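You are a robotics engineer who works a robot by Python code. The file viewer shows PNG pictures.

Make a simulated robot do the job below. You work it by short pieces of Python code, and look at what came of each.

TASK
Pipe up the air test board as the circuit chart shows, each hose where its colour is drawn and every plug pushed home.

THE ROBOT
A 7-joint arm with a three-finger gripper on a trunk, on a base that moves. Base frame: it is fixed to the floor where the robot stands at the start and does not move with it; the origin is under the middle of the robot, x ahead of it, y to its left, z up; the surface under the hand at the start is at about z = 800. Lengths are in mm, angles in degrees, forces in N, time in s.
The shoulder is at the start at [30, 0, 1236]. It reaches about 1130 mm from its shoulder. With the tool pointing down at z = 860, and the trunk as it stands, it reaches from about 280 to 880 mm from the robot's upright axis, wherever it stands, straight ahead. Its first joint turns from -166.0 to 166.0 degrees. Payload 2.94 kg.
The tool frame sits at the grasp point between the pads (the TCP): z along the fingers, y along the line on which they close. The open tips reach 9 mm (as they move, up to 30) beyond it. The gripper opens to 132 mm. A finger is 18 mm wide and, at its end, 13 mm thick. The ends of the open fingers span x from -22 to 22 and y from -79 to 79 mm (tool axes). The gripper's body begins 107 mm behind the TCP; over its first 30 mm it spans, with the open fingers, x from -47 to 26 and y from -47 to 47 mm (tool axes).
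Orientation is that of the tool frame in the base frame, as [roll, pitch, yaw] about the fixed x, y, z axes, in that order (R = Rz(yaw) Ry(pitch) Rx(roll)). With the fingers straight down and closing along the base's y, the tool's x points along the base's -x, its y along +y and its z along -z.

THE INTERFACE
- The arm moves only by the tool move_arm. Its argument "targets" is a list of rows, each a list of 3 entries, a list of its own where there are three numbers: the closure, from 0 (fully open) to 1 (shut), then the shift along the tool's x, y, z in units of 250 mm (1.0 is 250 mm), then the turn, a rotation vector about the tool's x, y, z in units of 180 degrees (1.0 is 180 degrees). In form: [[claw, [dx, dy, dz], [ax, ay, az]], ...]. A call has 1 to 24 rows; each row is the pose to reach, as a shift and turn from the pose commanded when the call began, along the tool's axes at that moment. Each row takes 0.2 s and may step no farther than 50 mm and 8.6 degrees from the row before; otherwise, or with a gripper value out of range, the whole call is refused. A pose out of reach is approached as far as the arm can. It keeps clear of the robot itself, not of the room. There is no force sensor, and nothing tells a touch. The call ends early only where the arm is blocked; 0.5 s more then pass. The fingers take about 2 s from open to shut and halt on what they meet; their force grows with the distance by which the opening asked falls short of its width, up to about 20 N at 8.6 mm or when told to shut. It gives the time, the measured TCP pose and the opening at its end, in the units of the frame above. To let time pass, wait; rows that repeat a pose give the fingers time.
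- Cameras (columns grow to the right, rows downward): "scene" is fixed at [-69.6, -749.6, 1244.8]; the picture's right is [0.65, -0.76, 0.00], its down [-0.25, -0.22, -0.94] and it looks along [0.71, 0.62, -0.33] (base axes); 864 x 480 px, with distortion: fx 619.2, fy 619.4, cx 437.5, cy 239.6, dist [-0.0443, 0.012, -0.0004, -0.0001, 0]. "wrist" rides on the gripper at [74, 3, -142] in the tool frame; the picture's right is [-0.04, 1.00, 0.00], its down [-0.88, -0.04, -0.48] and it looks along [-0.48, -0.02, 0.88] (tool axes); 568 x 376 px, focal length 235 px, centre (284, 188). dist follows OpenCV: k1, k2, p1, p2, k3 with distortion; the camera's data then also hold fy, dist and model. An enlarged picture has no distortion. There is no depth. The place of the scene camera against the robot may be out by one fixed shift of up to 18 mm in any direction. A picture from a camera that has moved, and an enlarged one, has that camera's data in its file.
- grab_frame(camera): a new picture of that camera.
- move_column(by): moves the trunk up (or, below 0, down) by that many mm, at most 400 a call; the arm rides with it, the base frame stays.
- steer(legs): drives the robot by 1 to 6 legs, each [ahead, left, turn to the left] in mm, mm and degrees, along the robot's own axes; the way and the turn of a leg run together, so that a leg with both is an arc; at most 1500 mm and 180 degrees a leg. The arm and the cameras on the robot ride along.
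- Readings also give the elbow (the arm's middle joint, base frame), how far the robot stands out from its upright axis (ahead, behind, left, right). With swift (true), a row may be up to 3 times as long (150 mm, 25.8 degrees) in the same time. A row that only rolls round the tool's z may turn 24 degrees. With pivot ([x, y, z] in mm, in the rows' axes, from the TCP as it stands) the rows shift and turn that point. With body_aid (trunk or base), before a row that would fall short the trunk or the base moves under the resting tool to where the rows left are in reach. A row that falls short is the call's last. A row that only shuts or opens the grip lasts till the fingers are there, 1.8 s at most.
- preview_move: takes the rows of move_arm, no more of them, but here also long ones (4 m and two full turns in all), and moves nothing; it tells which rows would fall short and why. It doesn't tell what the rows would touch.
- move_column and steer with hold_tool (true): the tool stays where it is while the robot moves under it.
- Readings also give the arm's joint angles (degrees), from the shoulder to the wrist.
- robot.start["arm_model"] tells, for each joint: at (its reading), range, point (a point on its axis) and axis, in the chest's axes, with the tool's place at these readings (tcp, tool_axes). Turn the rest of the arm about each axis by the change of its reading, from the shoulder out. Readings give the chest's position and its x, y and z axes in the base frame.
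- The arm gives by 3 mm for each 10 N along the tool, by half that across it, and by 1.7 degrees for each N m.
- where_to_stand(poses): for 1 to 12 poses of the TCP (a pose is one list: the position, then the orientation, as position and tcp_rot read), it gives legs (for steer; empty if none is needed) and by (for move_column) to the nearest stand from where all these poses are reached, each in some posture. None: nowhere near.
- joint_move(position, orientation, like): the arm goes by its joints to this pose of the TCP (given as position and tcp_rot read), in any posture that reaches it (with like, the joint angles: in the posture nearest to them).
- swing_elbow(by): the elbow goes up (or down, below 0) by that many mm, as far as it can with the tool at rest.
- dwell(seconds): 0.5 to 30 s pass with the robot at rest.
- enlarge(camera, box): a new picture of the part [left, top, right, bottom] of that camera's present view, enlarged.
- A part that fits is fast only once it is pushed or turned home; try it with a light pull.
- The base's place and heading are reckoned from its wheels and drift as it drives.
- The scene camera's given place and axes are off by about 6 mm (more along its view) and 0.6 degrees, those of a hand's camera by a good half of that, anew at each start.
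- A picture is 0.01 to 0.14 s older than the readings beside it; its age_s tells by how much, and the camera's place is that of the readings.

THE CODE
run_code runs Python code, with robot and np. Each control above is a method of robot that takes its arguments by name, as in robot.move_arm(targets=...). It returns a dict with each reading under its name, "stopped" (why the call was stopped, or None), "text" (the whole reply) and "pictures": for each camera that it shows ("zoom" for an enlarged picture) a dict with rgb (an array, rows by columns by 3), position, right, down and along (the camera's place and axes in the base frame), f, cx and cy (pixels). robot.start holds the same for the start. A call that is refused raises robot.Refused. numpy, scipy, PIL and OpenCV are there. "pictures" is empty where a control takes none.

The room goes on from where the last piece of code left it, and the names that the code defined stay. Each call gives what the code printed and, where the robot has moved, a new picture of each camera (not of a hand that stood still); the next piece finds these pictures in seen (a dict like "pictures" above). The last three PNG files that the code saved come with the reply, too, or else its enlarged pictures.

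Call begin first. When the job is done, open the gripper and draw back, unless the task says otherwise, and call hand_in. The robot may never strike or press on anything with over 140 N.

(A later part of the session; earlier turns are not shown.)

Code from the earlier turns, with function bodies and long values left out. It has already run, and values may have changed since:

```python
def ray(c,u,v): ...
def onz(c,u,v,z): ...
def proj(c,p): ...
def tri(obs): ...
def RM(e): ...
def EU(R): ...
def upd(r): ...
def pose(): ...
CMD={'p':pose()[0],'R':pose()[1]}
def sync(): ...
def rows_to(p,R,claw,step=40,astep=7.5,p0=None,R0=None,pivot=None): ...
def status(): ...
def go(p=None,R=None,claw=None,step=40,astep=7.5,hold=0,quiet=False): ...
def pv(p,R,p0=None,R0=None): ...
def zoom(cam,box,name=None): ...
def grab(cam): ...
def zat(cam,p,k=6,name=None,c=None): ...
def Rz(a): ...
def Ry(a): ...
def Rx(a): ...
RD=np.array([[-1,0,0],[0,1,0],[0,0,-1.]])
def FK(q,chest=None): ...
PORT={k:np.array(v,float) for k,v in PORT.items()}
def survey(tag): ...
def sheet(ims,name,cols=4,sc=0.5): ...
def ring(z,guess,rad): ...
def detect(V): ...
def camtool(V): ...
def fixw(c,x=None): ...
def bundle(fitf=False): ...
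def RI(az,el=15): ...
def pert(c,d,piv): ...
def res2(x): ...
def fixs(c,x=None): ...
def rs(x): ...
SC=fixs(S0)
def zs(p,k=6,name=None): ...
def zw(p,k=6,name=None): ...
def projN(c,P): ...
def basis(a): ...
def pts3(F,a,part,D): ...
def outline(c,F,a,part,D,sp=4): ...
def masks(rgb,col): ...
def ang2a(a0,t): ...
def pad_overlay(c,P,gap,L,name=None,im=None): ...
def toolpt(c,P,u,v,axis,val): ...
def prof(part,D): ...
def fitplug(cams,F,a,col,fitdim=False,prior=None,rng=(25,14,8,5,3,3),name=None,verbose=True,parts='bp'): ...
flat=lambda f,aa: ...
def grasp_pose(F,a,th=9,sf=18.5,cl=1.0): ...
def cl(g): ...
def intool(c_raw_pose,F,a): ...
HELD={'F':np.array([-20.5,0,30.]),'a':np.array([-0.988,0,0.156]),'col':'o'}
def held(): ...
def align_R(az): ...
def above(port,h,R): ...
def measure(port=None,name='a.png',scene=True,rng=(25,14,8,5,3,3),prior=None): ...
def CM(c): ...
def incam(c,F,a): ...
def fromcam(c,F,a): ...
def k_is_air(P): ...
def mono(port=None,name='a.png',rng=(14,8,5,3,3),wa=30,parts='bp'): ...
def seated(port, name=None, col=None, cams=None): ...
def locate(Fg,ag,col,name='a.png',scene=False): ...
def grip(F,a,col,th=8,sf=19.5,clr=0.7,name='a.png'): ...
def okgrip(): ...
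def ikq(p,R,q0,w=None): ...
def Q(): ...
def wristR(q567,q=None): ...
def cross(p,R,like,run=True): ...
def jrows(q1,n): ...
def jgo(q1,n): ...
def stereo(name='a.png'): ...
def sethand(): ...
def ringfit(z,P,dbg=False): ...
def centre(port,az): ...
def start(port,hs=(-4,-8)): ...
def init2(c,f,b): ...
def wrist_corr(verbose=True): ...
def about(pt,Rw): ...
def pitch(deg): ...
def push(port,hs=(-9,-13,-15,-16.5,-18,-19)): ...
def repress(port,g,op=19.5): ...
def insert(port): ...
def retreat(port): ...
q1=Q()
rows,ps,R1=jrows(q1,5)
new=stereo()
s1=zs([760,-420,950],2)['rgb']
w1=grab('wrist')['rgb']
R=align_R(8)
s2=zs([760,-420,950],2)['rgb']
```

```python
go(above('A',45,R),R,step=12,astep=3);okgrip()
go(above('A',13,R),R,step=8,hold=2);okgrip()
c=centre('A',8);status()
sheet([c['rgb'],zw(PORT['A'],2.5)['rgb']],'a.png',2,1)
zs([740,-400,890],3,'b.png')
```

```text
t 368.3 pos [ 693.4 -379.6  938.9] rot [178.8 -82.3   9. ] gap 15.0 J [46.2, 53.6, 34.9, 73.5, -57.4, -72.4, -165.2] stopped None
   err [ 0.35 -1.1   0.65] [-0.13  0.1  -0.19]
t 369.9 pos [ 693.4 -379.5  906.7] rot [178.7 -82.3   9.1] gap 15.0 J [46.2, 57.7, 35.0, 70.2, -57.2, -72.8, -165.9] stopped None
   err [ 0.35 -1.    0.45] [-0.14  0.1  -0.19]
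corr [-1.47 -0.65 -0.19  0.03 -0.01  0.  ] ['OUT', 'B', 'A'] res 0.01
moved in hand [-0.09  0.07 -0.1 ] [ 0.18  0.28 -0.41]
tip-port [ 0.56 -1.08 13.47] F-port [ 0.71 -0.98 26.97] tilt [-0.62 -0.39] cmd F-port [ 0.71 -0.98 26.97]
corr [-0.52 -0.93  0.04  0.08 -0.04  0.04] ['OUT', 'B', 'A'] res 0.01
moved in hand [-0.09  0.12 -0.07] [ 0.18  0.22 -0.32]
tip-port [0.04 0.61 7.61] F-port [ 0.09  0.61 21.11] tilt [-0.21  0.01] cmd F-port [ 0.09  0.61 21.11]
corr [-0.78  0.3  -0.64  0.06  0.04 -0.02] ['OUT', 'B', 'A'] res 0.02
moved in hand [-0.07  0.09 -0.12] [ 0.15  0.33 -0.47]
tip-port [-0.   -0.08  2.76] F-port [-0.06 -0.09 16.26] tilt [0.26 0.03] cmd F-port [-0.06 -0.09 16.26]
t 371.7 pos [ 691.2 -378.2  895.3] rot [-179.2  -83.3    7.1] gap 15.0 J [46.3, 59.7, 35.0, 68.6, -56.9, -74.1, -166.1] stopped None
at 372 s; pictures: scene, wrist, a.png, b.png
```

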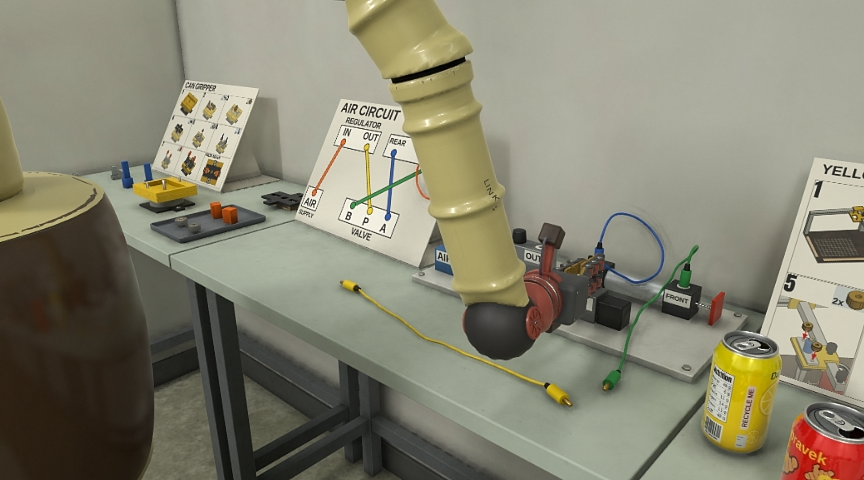

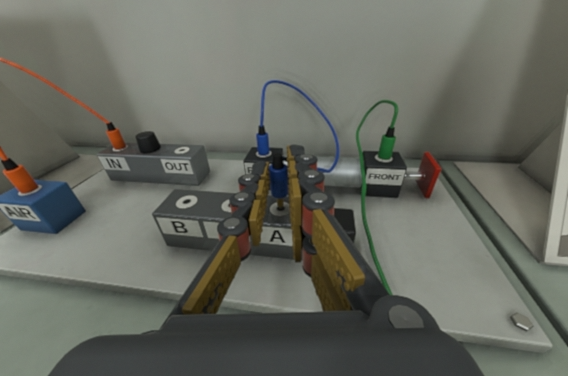

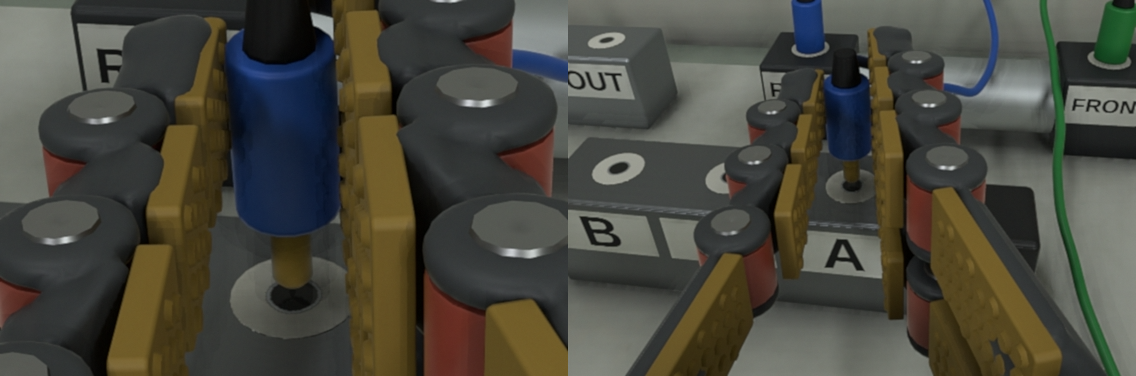

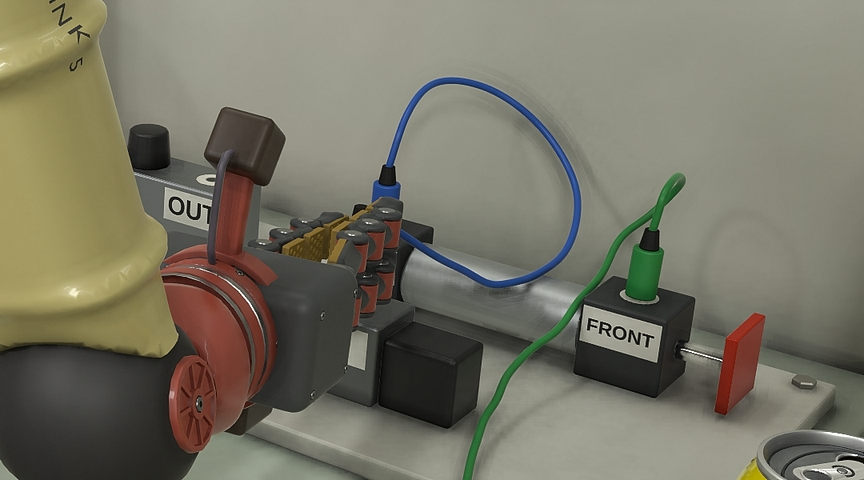

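```python
insert('A')
```

```text
corr [ 0.28  0.73 -0.13 -0.    0.01  0.02] ['OUT', 'B', 'P', 'A'] res 0.03
moved in hand [-0.09  0.01 -0.03] [-0.07  0.03 -0.04]
tip-port [-0.13 -0.07 -3.32] F-port [-0.3  -0.17 10.18] tilt [0.72 0.41] cmd F-port [0.  0.  9.5]
corr [ 0.27  0.73 -0.12 -0.01  0.01  0.02] ['OUT', 'B', 'P', 'A'] res 0.03
moved in hand [-0.09  0.03 -0.04] [-0.06  0.04 -0.06]
tip-port [-0.16 -0.08 -3.31] F-port [-0.32 -0.18 10.18] tilt [0.69 0.39] cmd F-port [0.  0.  9.5]
corr [-0.22  0.03  1.2   0.04  0.    0.1 ] ['OUT', 'B', 'P', 'A'] res 0.03
moved in hand [-0.14  0.03 -0.01] [-0.2   0.05 -0.07]
tip-port [ 0.03  0.09 -7.64] F-port [-0.16 -0.04  5.86] tilt [0.8  0.57] cmd F-port [0.  0.  4.5]
corr [-0.84  0.33  0.08  0.05  0.04 -0.04] ['OUT', 'B', 'P', 'A'] res 0.02
moved in hand [-0.15  0.03 -0.02] [-0.19  0.07 -0.09]
tip-port [ 0.04  0.05 -8.95] F-port [-0.19 -0.09  4.54] tilt [0.99 0.61] cmd F-port [0.  0.  0.5]
corr [ 0.21  0.16 -0.42  0.01 -0.01 -0.1 ] ['OUT', 'B', 'P'] res 0.02
moved in hand [-0.18 -0.01 -0.03] [-0.24  0.04 -0.04]
tip-port [-0.02  0.01 -9.74] F-port [-0.31 -0.15  3.75] tilt [1.23 0.68] cmd F-port [ 0.   0.  -1.5]
corr [ 0.6  -0.28  0.39  0.04  0.03  0.06] ['OUT', 'B', 'P'] res 0.04
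moved in hand [-0.2  -0.02 -0.02] [-0.34  0.06 -0.07]
tip-port [  0.24   0.16 -11.45] F-port [-0.06 -0.01  2.04] tilt [1.28 0.72] cmd F-port [ 0.  0. -3.]
t 383.9 pos [ 693.1 -378.4  883.8] rot [-178.   -82.8    5.9] gap 14.7 J [46.2, 61.2, 34.9, 67.1, -57.0, -73.5, -165.8] stopped None
   err [-0.03 -0.37  3.69] [ 0.06 -0.21 -0.12]
corr [ 0.32  0.4   0.37  0.06 -0.04 -0.  ] ['OUT', 'B', 'P'] res 0.01
A F-port [ 0.01 -0.05  1.78] tilt [-0.42  1.48]
t 384.6 pos [ 691.8 -377.7  882.8] rot [179.9 -83.    8.1] gap 14.7 J [46.2, 61.7, 34.8, 66.6, -57.2, -73.7, -165.9] stopped None
   err [-1.33  0.33  4.19] [-0.17 -0.44 -0.  ]
corr [-0.46  1.12  0.92  0.11  0.04 -0.06] ['OUT', 'B', 'P'] res 0.04
A F-port [ 0.01 -0.02  0.13] tilt [-0.33  1.12]
corr [-0.3   0.07  0.42  0.05 -0.02  0.13] ['OUT', 'B', 'P'] res 0.01
A F-port [ 0.01 -0.04  0.18] tilt [-0.05  1.08]
at 387 s; pictures: scene, wrist, a.png
```

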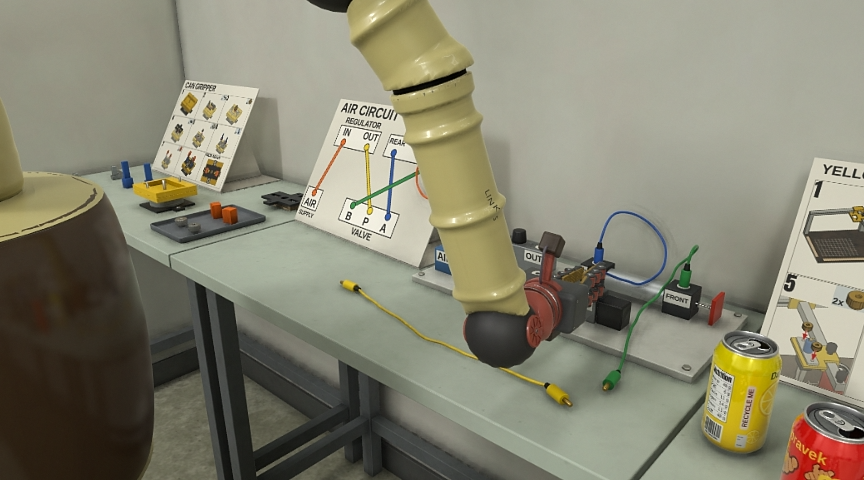

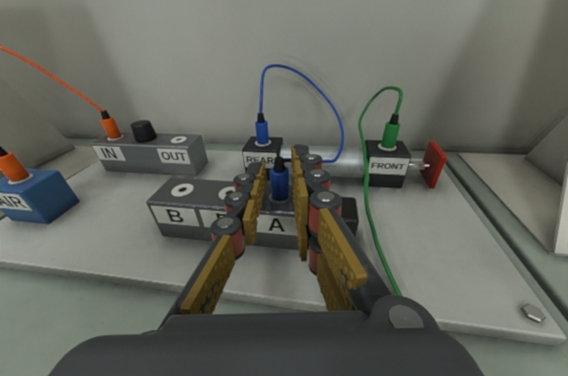

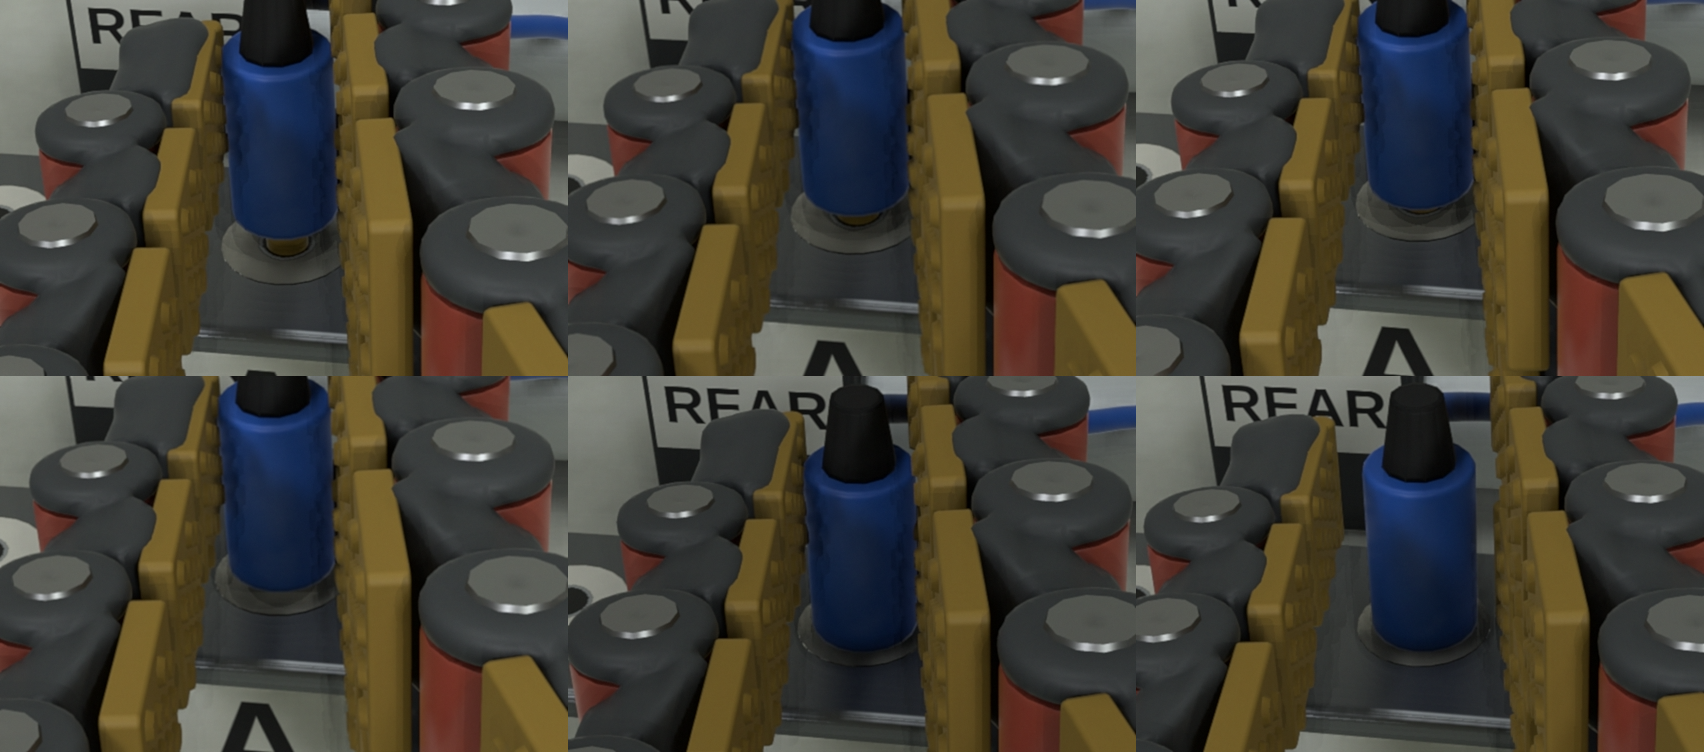

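```python
def press_more(port,ds=(5,6.5,8),up=1.5,op=20.5):
    go(CMD['p']+[0,0,up],step=2,hold=1,quiet=True)
    pf=CMD['p'].copy()
    go(claw=1.0,hold=3,quiet=True);okgrip()
    for d in ds:
        go(pf+[0,0,-d],step=2,hold=2)
        F,a,c=seated(port)
    go(pf+[0,0,-1.2],step=2,quiet=True)
    go(claw=cl(op),hold=2,quiet=True)
    F,a,c2=seated(port)
    sheet([c['rgb'],c2['rgb']],'a.png',2,1)
press_more('A')
retreat('A')
go(CMD['p']+[-30,0,70],RI(15,20),step=20,astep=4)
go([620,-330,1040],RI(12,48),step=30,astep=5)
z1=zs(PORT['A']+[30,0,20],6,'b.png')
F,a,c=seated('A',cams=[z1])
```

```text
t 389.9 pos [ 693.8 -378.8  883. ] rot [179.7 -83.1   8.4] gap 14.7 J [46.2, 61.6, 35.0, 66.6, -57.1, -73.7, -166.0] stopped None
   err [ 0.67 -0.77  4.44] [-0.18 -0.54  0.1 ]
corr [-0.46  0.06  0.12 -0.02  0.07 -0.  ] ['OUT', 'B', 'P'] res 0.02
A F-port [ 0.01 -0.02 -0.5 ] tilt [-0.24  1.24]
t 390.6 pos [ 693.8 -378.9  882.6] rot [179.5 -83.3   8.5] gap 14.7 J [46.2, 61.9, 34.9, 66.3, -57.2, -73.8, -165.9] stopped None
   err [ 0.67 -0.87  5.54] [-0.18 -0.74  0.  ]
corr [-0.26  0.48  0.63  0.09 -0.01  0.01] ['OUT', 'B', 'P'] res 0.02
A F-port [ 0.01 -0.03 -0.76] tilt [-0.23  1.25]
t 391.3 pos [ 693.2 -379.3  881.8] rot [179.6 -83.4   8.7] gap 14.7 J [46.2, 62.1, 34.8, 66.1, -57.2, -73.9, -165.8] stopped None
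   err [ 0.07 -1.27  6.24] [-0.15 -0.84  0.3 ]
corr [-1.92 -0.1   0.68  0.08 -0.07  0.01] ['OUT', 'B', 'P'] res 0.02
A F-port [ 0.01 -0.04 -0.9 ] tilt [-0.36  1.62]
corr [-0.86  0.67 -0.23  0.05  0.01 -0.02] ['OUT', 'B', 'P'] res 0.02
A F-port [ 0.01 -0.02 -0.49] tilt [-0.06  1.03]
corr [ 0.16 -0.54  0.4   0.01 -0.01  0.  ] ['OUT', 'B', 'A'] res 0.01
A F-port [ 0.01 -0.06 -0.59] tilt [-0.15  1.19]
t 396.2 pos [ 617.7 -385.9  969.6] rot [179.5 -69.9  15.2] gap 20.7 J [52.6, 41.9, 35.3, 82.1, -75.8, -63.4, -159.0] stopped None
   err [-1.24 -1.63 -0.57] [-0.19  0.05 -0.27]
t 397.8 pos [ 620.8 -330.1 1039.4] rot [180.  -41.8  12.2] gap 20.7 J [41.7, 26.0, 24.9, 97.3, -95.9, -32.9, -128.6] stopped None
   err [ 0.8 -0.1 -0.6] [-0.04  0.2   0.2 ]
A F-port [ 0.01 -0.02 -0.46] tilt [-0.5   0.91]
at 398 s; pictures: scene, wrist, a.png, b.png
```

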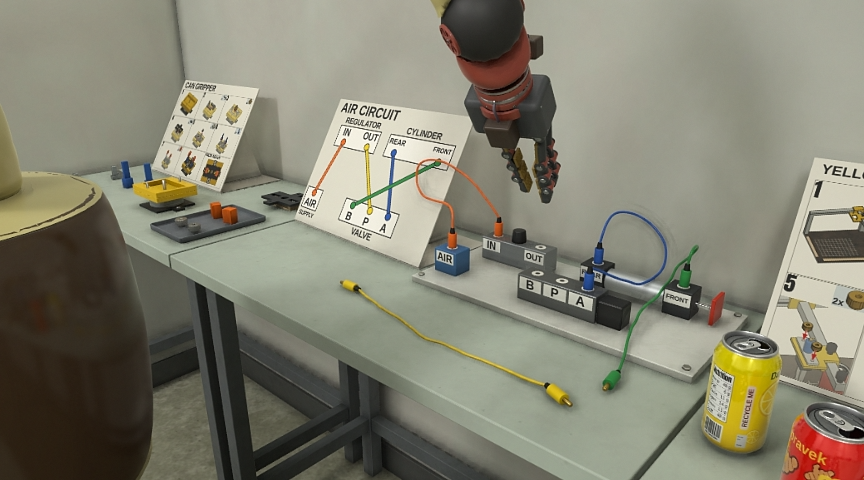

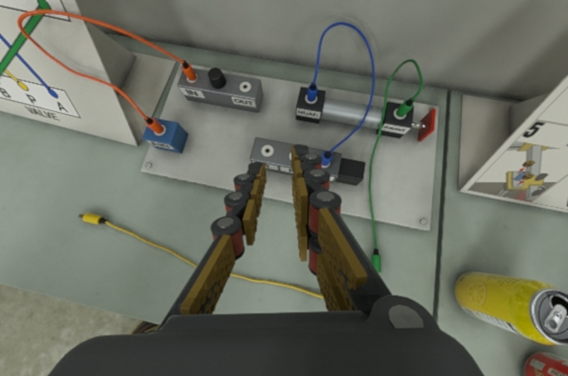

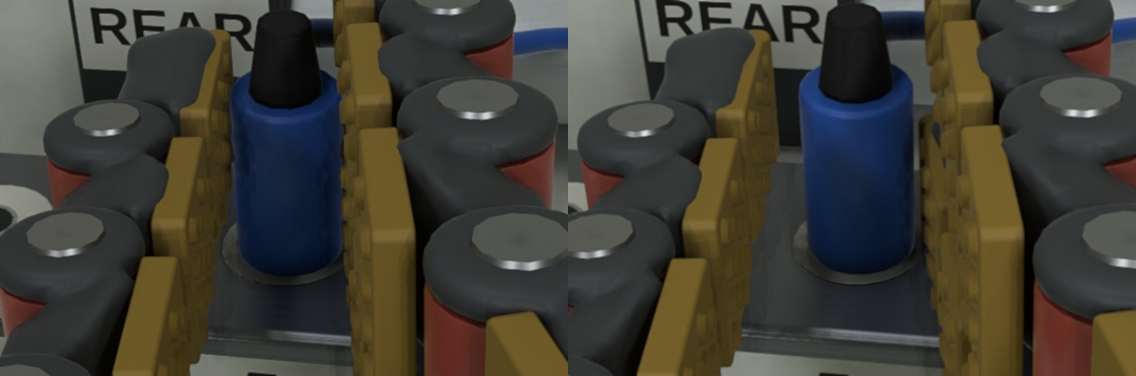

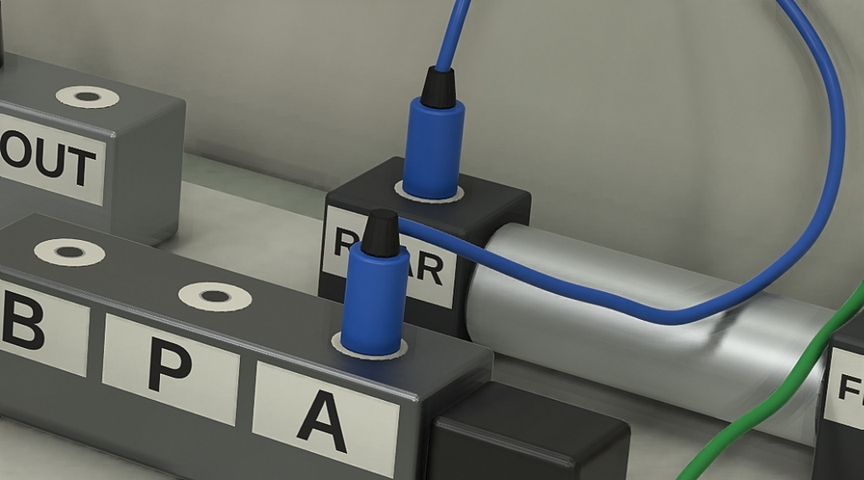

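```python
def seat_pose(port,az,el=7.7):
    R=RI(az,el);return PORT[port]-R@np.array([-24.5,0,26.3]),R
def reapproach(port,az,col,gap=24):
    HELD['col']=col
    p,R=seat_pose(port,az)
    go(p-R[:,2]*32+[0,0,6],R,claw=cl(gap),step=10,astep=3,hold=2)
    cor=wrist_corr();c0=fixw(grab('wrist'));c=cor(c0)
    dd=c['position']-c0['position']+pose()[0]-CMD['p'];print('offset',dd)
    go(p-np.clip(dd,-1.5,1.5)*0.7,R,step=6,hold=2)
    F,a,c=seated(port,name='b.png')
go([690,-450,1000],RI(0,20),step=20,astep=4)
p,R=seat_pose('FRONT',-2)
go(p-R[:,2]*45+[0,0,35],R,step=15,astep=3,claw=cl(24))
reapproach('FRONT',-2,'g')
zs([790,-480,870],4,'a.png')
```

```text
t 399.8 pos [ 690.7 -450.8  998.6] rot [-179.3  -69.7   -0.2] gap 20.7 J [48.0, 41.1, 35.4, 75.6, -60.7, -53.6, -154.3] stopped None
   err [ 0.7 -0.8 -1.4] [0.24 0.3  0.46]
t 401.6 pos [ 752.5 -480.   924.9] rot [-179.4  -82.3   -2.4] gap 23.7 J [46.1, 61.3, 33.5, 56.6, -51.0, -63.0, -158.1] stopped None
   err [ 1.55 -0.13  0.12] [ 0.08 -0.    0.19]
t 403.1 pos [ 763.6 -479.3  894.4] rot [-179.6  -82.3   -2.3] gap 23.7 J [45.3, 66.8, 31.9, 52.0, -50.4, -62.1, -157.7] stopped None
   err [-0.23  1.02  0.36] [ 0.05 -0.    0.1 ]
corr [ 0.26 -0.35 -0.87 -0.09  0.02  0.01] ['OUT', 'P'] res 0.00
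offset [ 0.06  0.8  -0.47]
t 404.8 pos [ 796.8 -482.4  884.3] rot [-179.6  -82.3   -2.3] gap 23.7 J [43.5, 73.0, 25.4, 49.7, -49.7, -59.8, -156.1] stopped None
   err [ 1.33 -0.42  0.22] [ 0.05 -0.    0.1 ]
corr [0. 0. 0. 0. 0. 0.] [] res -1.00
FRONT F-port [ 0.01 -0.06 -0.91] tilt [-0.46  2.62]
at 405 s; pictures: scene, wrist, b.png, a.png
```

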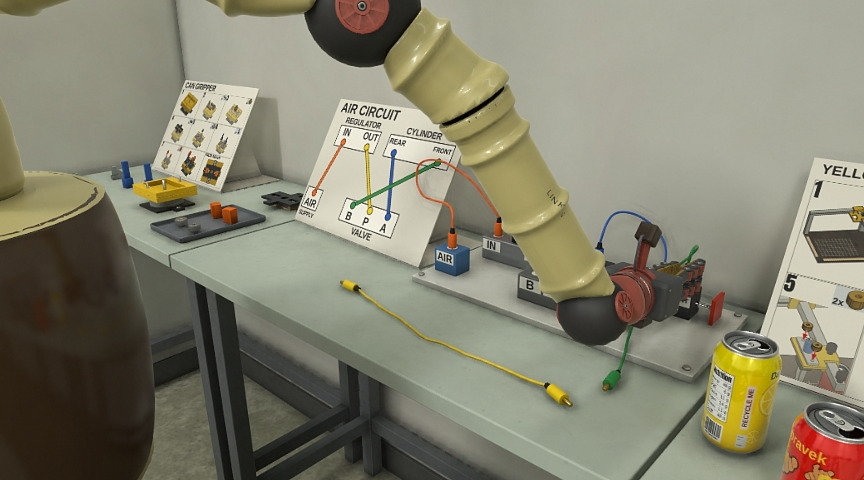

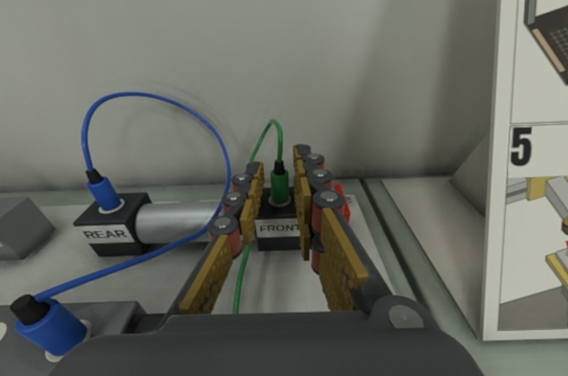

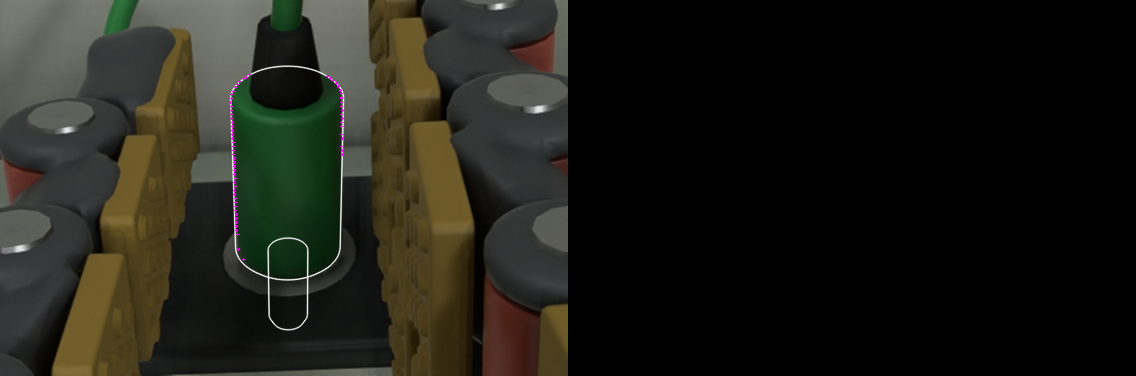

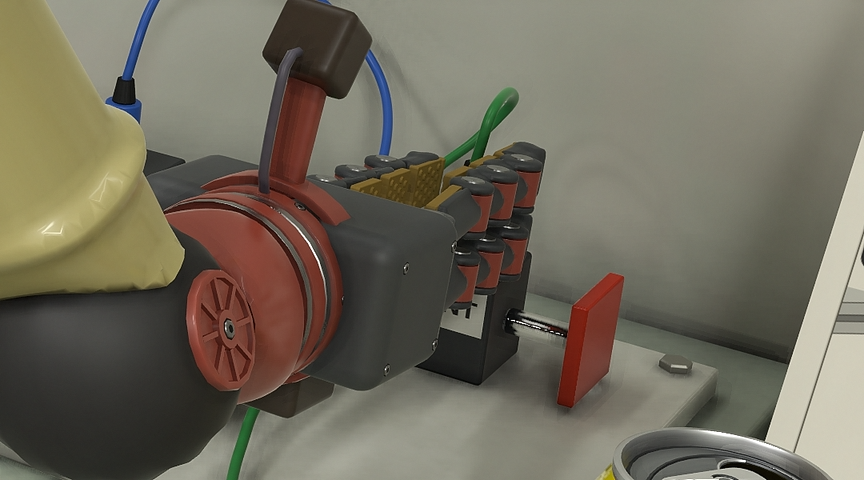

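```python
def press_only(ds=(5,7,8.5),op=21):
    pf=CMD['p'].copy()
    go(claw=1.0,hold=3,quiet=True);okgrip()
    for d in ds: go(pf+[0,0,-d],step=2,hold=2)
    go(pf+[0,0,-0.9],step=2,quiet=True)
    go(claw=cl(op),hold=2,quiet=True)
press_only()
go(CMD['p']-CMD['R'][:,2]*45+[0,0,12],step=10,quiet=True)
go(CMD['p']+[-60,0,70],RI(3,15),step=20,astep=4)
go([640,-300,1010],RI(15,22),step=30,astep=5)
z1=zs(PORT['FRONT']+[0,0,20],6,'a.png')
F,a,c=seated('FRONT',cams=[z1],col='g')
p,R=seat_pose('IN',18)
go(p-R[:,2]*60+[0,0,70],RI(20,10),step=25,astep=4)
go(p-R[:,2]*45+[0,0,25],R,step=12,astep=3,claw=cl(20.5))
```

```text
t 407.5 pos [ 795.5 -481.1  884.7] rot [-179.7  -82.6   -2.1] gap 14.7 J [43.6, 74.0, 24.9, 48.6, -49.9, -59.9, -155.7] stopped None
   err [0.03 0.88 5.62] [ 0.03 -0.3   0.2 ]
t 408.4 pos [ 795.4 -482.6  883.7] rot [-179.9  -82.7   -1.8] gap 14.7 J [43.6, 74.3, 24.9, 48.4, -49.8, -60.0, -155.7] stopped None
   err [-0.07 -0.62  6.62] [-0.  -0.4  0.3]
t 409.1 pos [ 795.4 -482.6  883.6] rot [180.  -82.9  -1.6] gap 14.7 J [43.6, 74.5, 24.8, 48.2, -49.8, -60.1, -155.7] stopped None
   err [-0.07 -0.62  8.02] [-0.02 -0.6   0.4 ]
LARGE ERR clock: 409.1
position: [795.4, -482.6, 883.6]
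tcp_rot: [180.0, -82.9, -1.6]
finger_gap: 14.7
joint angles: [43.6, 74.5, 24.8, 48.2, -49.8, -60.1, -155.7]
elbow: [345.2, -295.1, 1247.0]
joints allow a turn about the tool's z of: [330.0, -20.0]
trunk travel left (down, up): [-325.0, 215.0]
robot x, y, heading: [-3.3, 0.5, -0.0]
stands out: [826.0, 270.0, 271.0, 532.0]
chest position: [4.3, -1.8, 1261.2]
chest axes: [[1.0, 0.0, -0.0028], [0.0, 1.0, 0.0018], [0.0028, -0.0018, 1.0]]
t 414.2 pos [ 689.9 -480.4  970.2] rot [179.8 -74.9   3.3] gap 21.0 J [51.0, 51.1, 31.9, 68.9, -64.1, -60.5, -154.3] stopped None
   err [-1.01  0.03 -1.01] [-0.06  0.1   0.11]
t 416.0 pos [ 639.1 -300.1 1009.9] rot [179.9 -67.7  15. ] gap 21.0 J [44.7, 30.4, 40.2, 90.0, -68.2, -59.3, -160.8] stopped None
   err [-0.9 -0.1 -0.1] [-0.11  0.28 -0.09]
FRONT F-port [ 0.01 -0.04 -0.34] tilt [-0.6   1.77]
t 418.0 pos [ 749.3 -156.6  960.6] rot [179.4 -79.8  21. ] gap 21.0 J [27.9, 42.4, 44.4, 77.7, -51.3, -70.0, -168.0] stopped None
   err [ 0.19 -0.72 -1.08] [-0.17  0.15  0.41]
t 419.5 pos [ 762.7 -152.4  913.9] rot [178.7 -82.3  19.2] gap 21.0 J [26.0, 50.1, 45.0, 71.2, -46.0, -72.9, -170.4] stopped None
   err [-0.55 -1.11 -0.77] [-0.17 -0.06 -0.09]
at 419 s; pictures: scene, wrist, a.png
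```

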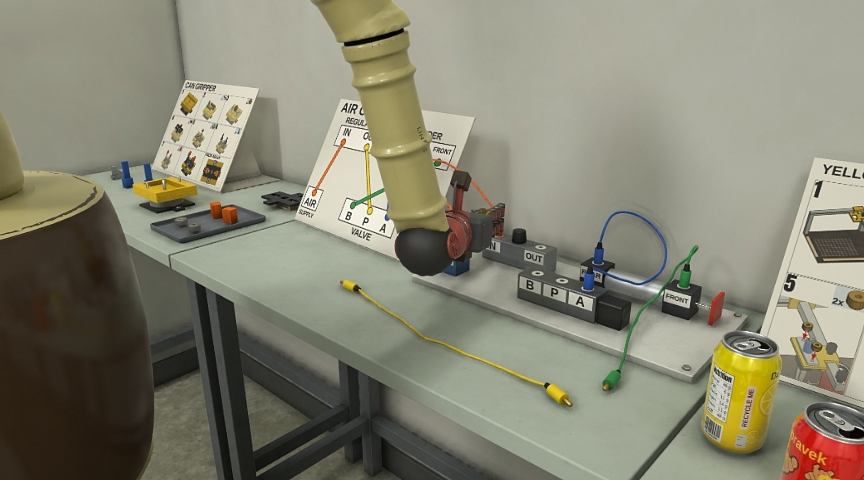

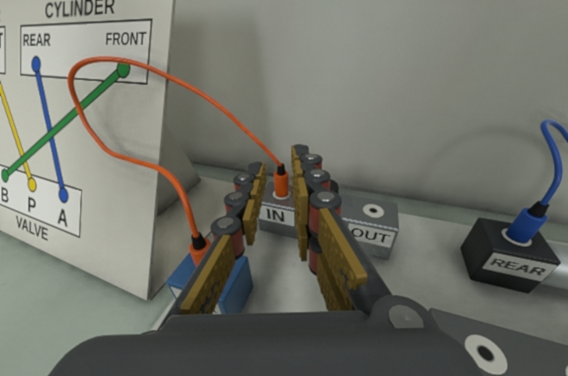

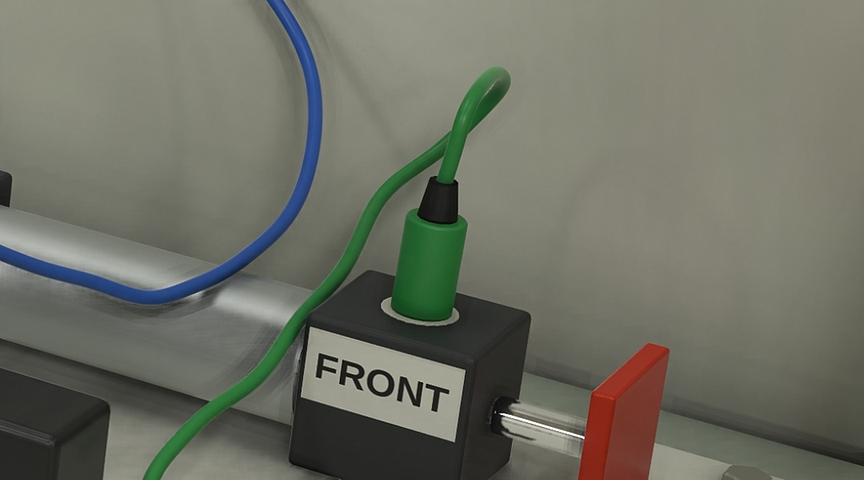

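```python
reapproach('IN',18,'o',gap=20.5)
zs([826,-165,870],6,'a.png')
```

```text
t 420.9 pos [ 775.  -147.   893.7] rot [179.4 -82.2  18.5] gap 21.0 J [25.1, 53.6, 44.2, 67.9, -45.3, -72.2, -170.0] stopped None
   err [-0.5   0.31 -0.23] [-0.11  0.07 -0.09]
corr [-0.38 -0.66 -0.38  0.    0.01 -0.02] ['OUT'] res 0.00
offset [-0.88 -0.32 -0.58]
t 422.6 pos [ 805.9 -137.2  882.7] rot [179.4 -82.2  18.5] gap 21.0 J [22.9, 57.1, 42.1, 63.7, -43.7, -69.9, -168.5] stopped None
   err [-0.37  0.08 -1.35] [-0.11  0.07 -0.09]
corr [-0.83  0.12 -1.46  0.03  0.01 -0.02] ['OUT'] res 0.00
IN F-port [ 0.02 -0.06 -0.55] tilt [-1.26  2.32]
at 423 s; pictures: scene, wrist, b.png, a.png
```

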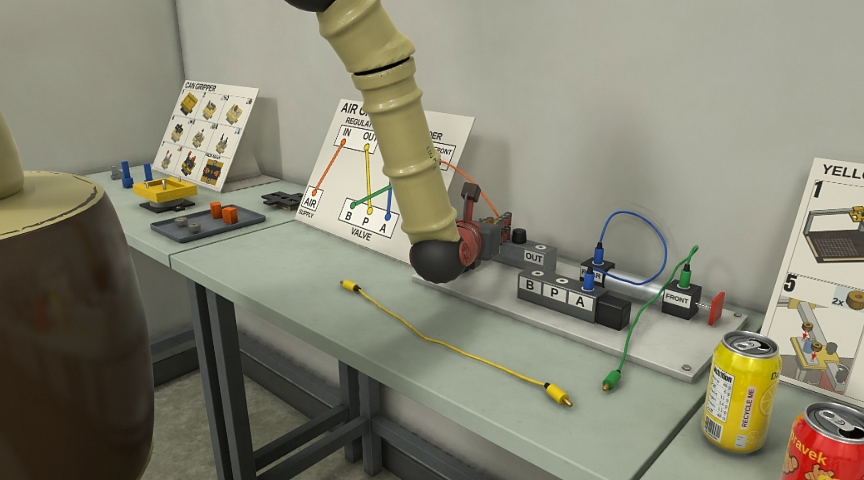

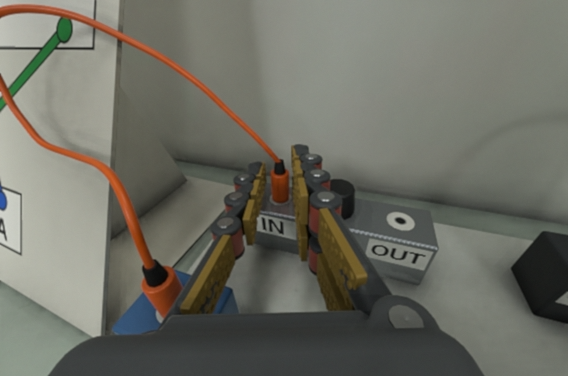

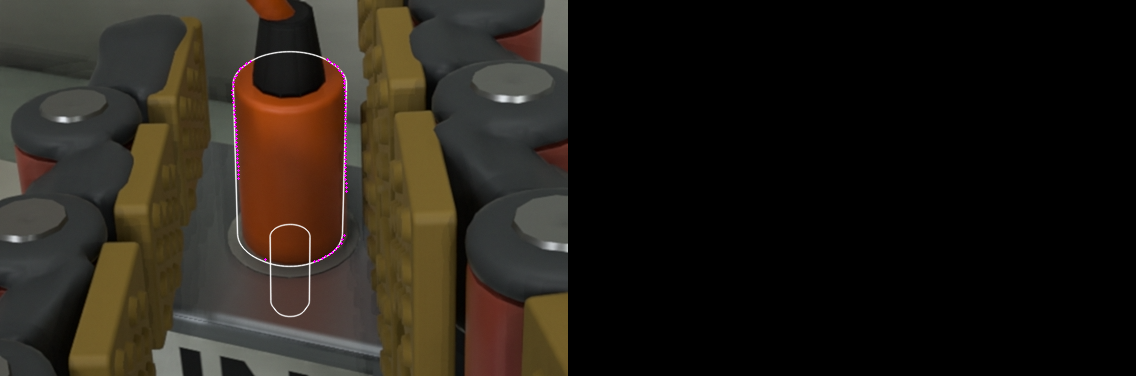

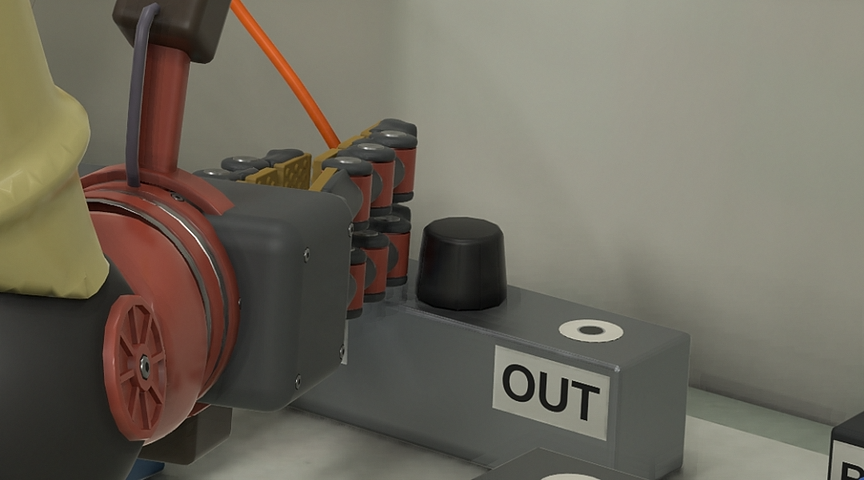

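```python
press_only((5,6.5,7.5),op=20.5)
go(CMD['p']-CMD['R'][:,2]*32+[0,0,8],step=8,quiet=True)
go([680,-200,930],RI(28,10),step=15,astep=3)
p,R=seat_pose('AIR',28)
go(p-R[:,2]*45+[0,0,10],R,step=12,astep=3,claw=cl(25))
reapproach('AIR',28,'o',gap=25)
zs(PORT['AIR']+[0,0,20],4,'a.png')
```

```text
t 425.3 pos [ 805.5 -137.9  883.3] rot [178.2 -82.7  19.6] gap 14.5 J [22.9, 57.8, 42.0, 63.0, -43.6, -70.2, -168.5] stopped None
   err [-0.77 -0.62  4.25] [-0.09 -0.45 -0.18]
t 426.0 pos [ 805.5 -138.   882.9] rot [178.2 -82.8  19.7] gap 14.5 J [22.9, 58.0, 41.9, 62.9, -43.7, -70.2, -168.5] stopped None
   err [-0.77 -0.72  5.35] [-0.06 -0.55 -0.08]
t 426.7 pos [ 806.9 -139.1  883.2] rot [178.  -83.1  20. ] gap 14.5 J [22.9, 58.2, 41.9, 62.7, -43.7, -70.3, -168.4] stopped None
   err [ 0.63 -1.82  6.65] [ 0.02 -0.84  0.02]
t 432.7 pos [ 678.4 -200.3  930.7] rot [179.4 -79.9  28.4] gap 20.8 J [38.0, 45.6, 46.0, 74.5, -68.6, -74.8, -167.2] stopped None
   err [-1.6 -0.3  0.7] [-0.14  0.04 -0.19]
t 434.7 pos [ 663.2 -136.2  899.3] rot [178.6 -82.2  29.6] gap 24.9 J [33.4, 44.6, 52.8, 74.6, -62.7, -78.5, -173.1] stopped None
   err [-0.39  0.18 -0.29] [-0.21 -0.    0.21]
t 435.6 pos [ 675.6 -130.7  893.7] rot [178.7 -82.1  29.5] gap 24.9 J [32.1, 46.0, 52.3, 73.0, -61.5, -78.1, -172.7] stopped None
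   err [ 0.64 -0.37 -0.15] [-0.25  0.09  0.21]
corr [-0.43  0.01 -0.28  0.02  0.   -0.02] ['OUT', 'B'] res 0.00
offset [ 0.19 -0.36 -0.46]
t 437.3 pos [ 703.9 -115.   883.6] rot [178.7 -82.1  29.5] gap 24.9 J [28.9, 48.6, 51.1, 70.0, -58.6, -76.9, -171.5] stopped None
   err [ 1.07  0.19 -0.28] [-0.25  0.09  0.21]
corr [-0.02 -0.38  0.08 -0.01 -0.   -0.02] ['OUT'] res 0.00
AIR F-port [ 0.04 -0.06 -0.11] tilt [-0.78  1.12]
at 437 s; pictures: scene, wrist, b.png, a.png
```

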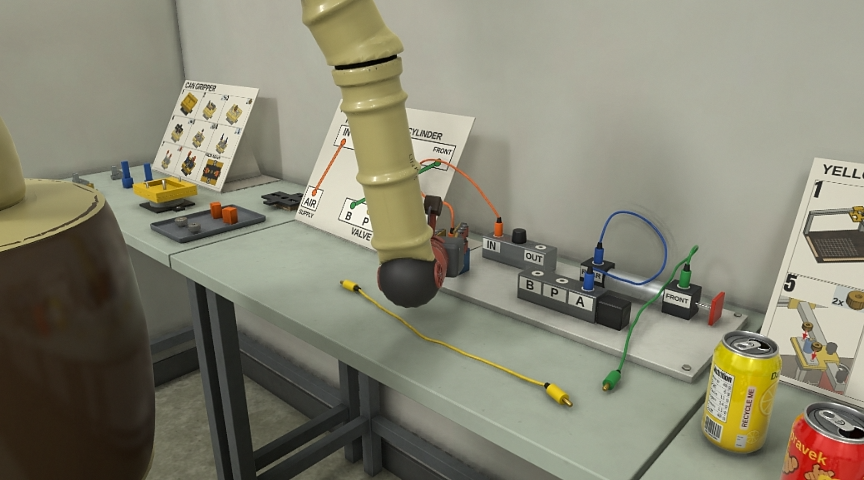

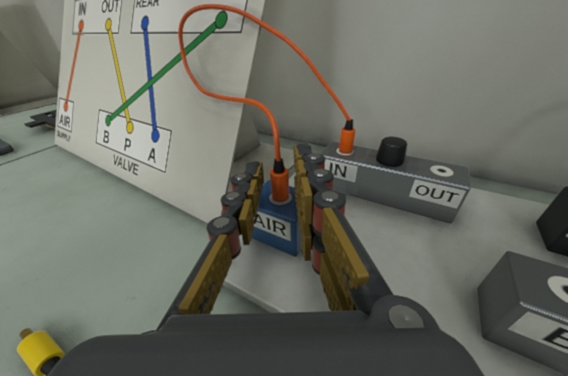

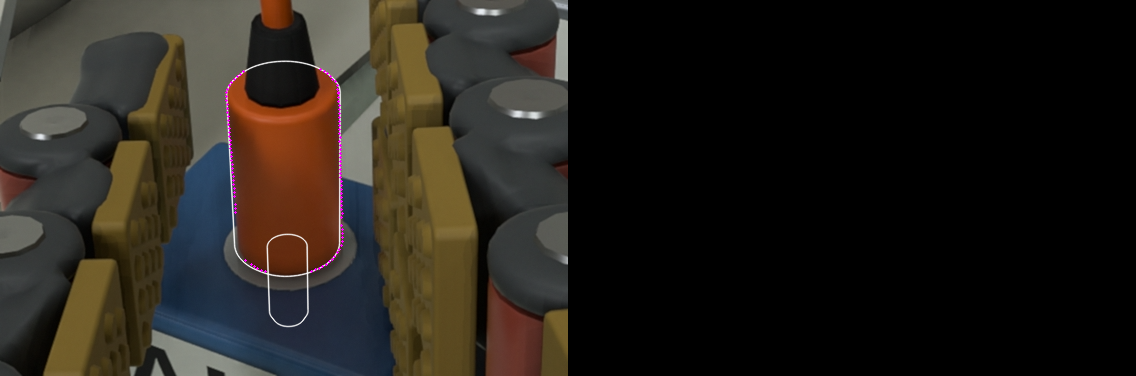

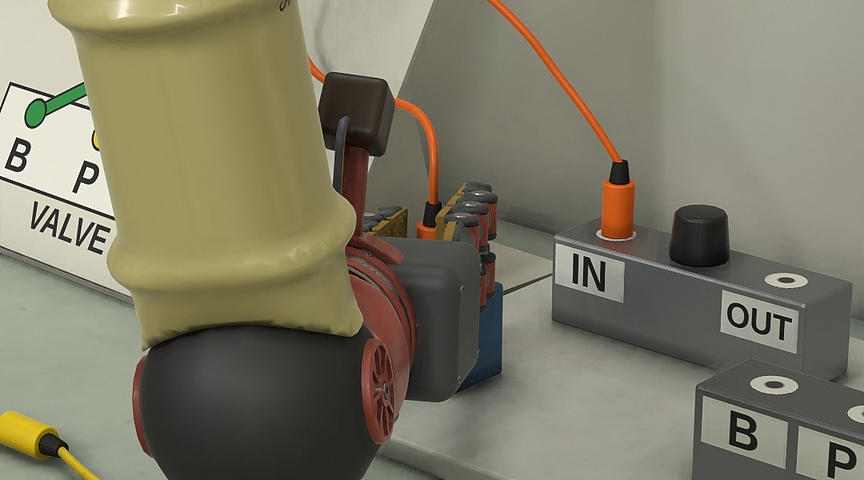

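```python
press_only((5,6.5,7.5),op=24)
go(CMD['p']-CMD['R'][:,2]*32+[0,0,8],RI(31,9),step=8,astep=2)
go([640,-200,980],RI(32,25),step=20,astep=3)
go([600,-270,1050],RI(10,50),step=30,astep=5)
z1=zs(PORT['IN']+[-20,0,10],6,'a.png')
F,a,c=seated('IN',cams=[z1],col='o');F,a,c=seated('AIR',cams=[z1],col='o')
def uncross():
    q1=Q();q1[5]=22
    rows,ps,R1=jrows(q1,10);print(ps.min(0),ps.max(0),ps[-1])
    assert ps[:,2].min()>990
    jgo(q1,10)
    go([520,-300,1030],Rz(110)@RD,step=30,astep=7)
    go([520,-330,1030],Rz(10)@RD,astep=8)
uncross()
go([510,-440,950],Rz(-95)@RD,astep=8,claw=cl(28),hold=2)
py=onz(SC,556,393,807);print(py)
zb=zw(py,4,'b.png')
```

```text
t 440.3 pos [ 701.5 -116.4  881.9] rot [177.8 -82.6  30.4] gap 14.9 J [28.9, 49.2, 51.1, 69.4, -58.6, -77.2, -171.6] stopped None
   err [-1.33 -1.21  3.02] [-0.11 -0.4   0.22]
t 441.0 pos [ 701.5 -116.5  881.6] rot [177.6 -82.7  30.6] gap 14.9 J [29.0, 49.3, 51.1, 69.2, -58.7, -77.3, -171.5] stopped None
   err [-1.33 -1.31  4.22] [-0.08 -0.5   0.22]
t 441.7 pos [ 701.6 -116.5  881.5] rot [177.4 -82.9  31. ] gap 14.9 J [29.0, 49.5, 51.0, 69.0, -58.7, -77.5, -171.5] stopped None
   err [-1.23 -1.31  5.12] [ 0.   -0.69  0.42]
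t 445.5 pos [ 674.2 -130.9  894.3] rot [179.6 -81.   31.5] gap 23.2 J [32.8, 45.7, 51.6, 72.3, -65.7, -76.8, -170.7] stopped None
   err [-0.63 -0.82 -0.97] [-0.05 -0.03  0.1 ]
t 447.1 pos [ 638.4 -200.3  979. ] rot [-179.9  -65.    31.8] gap 23.2 J [39.3, 28.1, 46.5, 85.1, -81.5, -60.1, -157.9] stopped None
   err [-1.6 -0.3 -1. ] [ 0.04  0.02 -0.11]
t 448.9 pos [ 599.8 -270.9 1049.6] rot [-179.9  -40.    10.1] gap 23.2 J [37.2, 13.8, 34.0, 101.0, -92.6, -28.3, -126.7] stopped None
   err [-0.2 -0.9 -0.4] [0.08 0.01 0.16]
IN F-port [ 0.01 -0.01 -0.43] tilt [-0.51  0.72]
AIR F-port [ 0.01 -0.01 -0.52] tilt [-0.34  0.41]
[ 474.42 -459.99 1025.73] [ 592.02 -290.54 1044.99] [ 474.42 -459.99 1044.99]
t 451.4 pos [ 475.3 -460.  1043.8] rot [143.5 -12.    0.1] gap 23.2 J [37.1, 16.2, 28.5, 104.8, -94.6, 22.0, -124.7] stopped None
[ 0.88 -0.01 -1.19] [ 0.14 -0.02  0.32]
t 454.1 pos [ 521.  -300.1 1029.3] rot [179.9   0.  -70. ] gap 23.2 J [31.5, 28.7, 8.9, 103.3, 0.0, 38.9, -141.6] stopped None
   err [ 1.  -0.1 -0.7] [-0.03  0.09  0.  ]
t 457.0 pos [ 520.7 -330.  1029.4] rot [ 179.9   -0.4 -170.2] gap 23.2 J [34.1, 29.7, 10.1, 99.5, -0.1, 40.7, -43.9] stopped None
   err [ 0.7 -0.  -0.6] [ 0.03  0.41 -0.2 ]
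t 460.4 pos [ 509.7 -440.   949.9] rot [179.9   0.   85. ] gap 27.7 J [42.7, 41.4, 11.9, 87.6, 0.3, 38.8, 52.0] stopped None
   err [-0.3 -0.  -0.1] [-0.01 -0.1   0.  ]
[ 509.13 -444.83  807.  ]
at 460 s; pictures: scene, wrist, a.png, b.png
```

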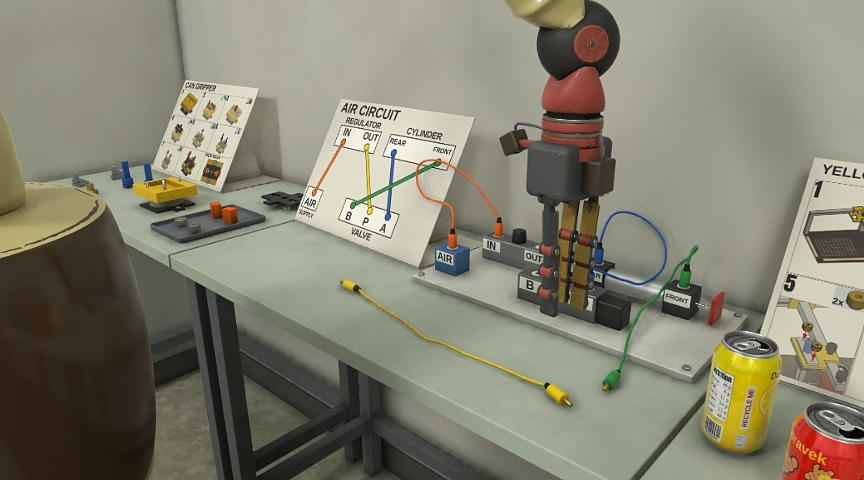

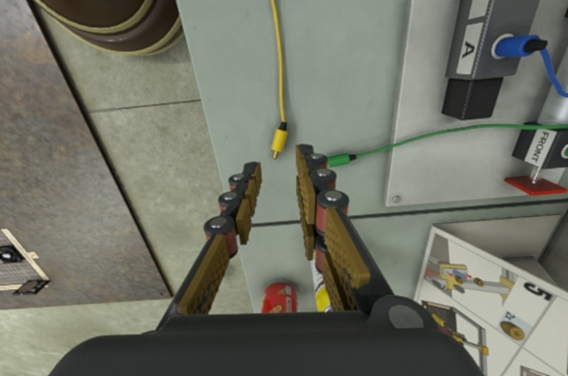

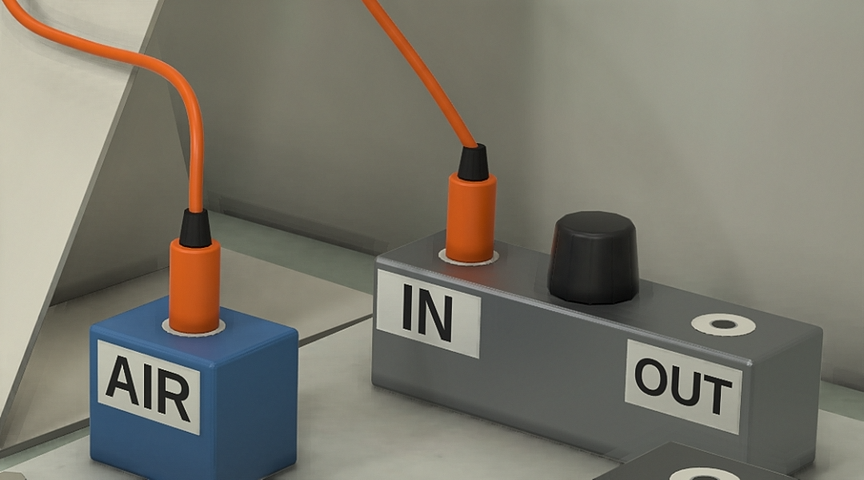

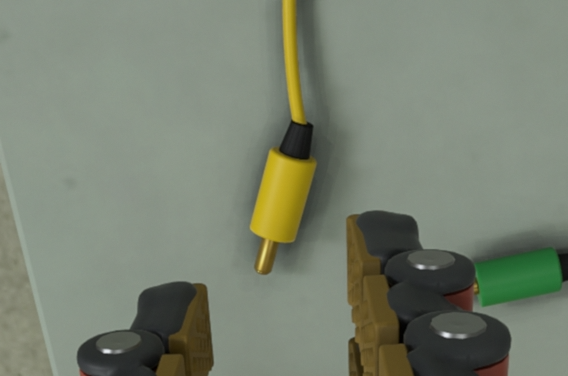

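```python
F,a,c=locate(*init2(zb,(271,235),(294,153)),'y',name=None)
gp,gR=grasp_pose(F,a,th=8,sf=20,cl=0.8)
go(gp+[0,0,28],gR,step=20,astep=4,hold=2)
F,a,c=locate(F,a,'y',name='b.png')
grip(F,a,'y',th=8,sf=20.0,clr=0.8);okgrip()
go(CMD['p']+[0,0,40],step=10);okgrip()
```

```text
plug F [ 503.23 -458.75  806.81] a [-0.382, -0.924, 0.0] tip [ 498.07 -471.23  806.81] rms 0.29 [(0, 'b', 75), (0, 'p', 46)] 
t 462.2 pos [ 513.  -436.9  860.3] rot [179.9   8.1  67.8] gap 27.7 J [39.0, 48.4, 16.3, 84.8, -16.0, 28.9, 87.1] stopped None
   err [ 0.58 -0.39  0.18] [-0.13 -0.05  0.26]
plug F [ 502.22 -459.97  806.88] a [-0.383, -0.924, -0.0] tip [ 497.06 -472.44  806.87] rms 0.32 [(0, 'b', 99), (0, 'p', 49)] 
t 463.5 pos [ 512.2 -437.6  831.8] rot [180.    8.   67.9] gap 27.7 J [39.3, 51.0, 17.0, 82.9, -16.7, 27.4, 87.6] stopped None
   err [ 0.77  0.13 -0.32] [-0.   -0.    0.39]
t 466.1 pos [ 512.3 -437.4  832.8] rot [-179.9    8.    67.8] gap 14.9 J [39.3, 51.0, 17.0, 82.9, -16.5, 27.4, 87.4] stopped None
   err [0.87 0.33 0.68] [0.04 0.09 0.28]
plug F [ 503.06 -459.43  806.8 ] a [-0.384, -0.923, -0.0] tip [ 497.87 -471.89  806.8 ] rms 0.42 [(0, 'b', 55), (0, 'p', 50)] 
cam (array([ -3.59,   5.22, 199.9 ]), array([0.03, 0.81, 0.59])) tool [-20.04  -0.19  29.07] [-0.99 -0.01  0.14]
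t 467.4 pos [ 511.1 -438.6  872.4] rot [-179.9    8.    67.8] gap 14.9 J [39.3, 47.0, 16.4, 85.1, -15.2, 29.8, 86.0] stopped None
   err [-0.33 -0.87  0.28] [0.04 0.09 0.28]
at 467 s; pictures: scene, wrist, b.png, a.png
```

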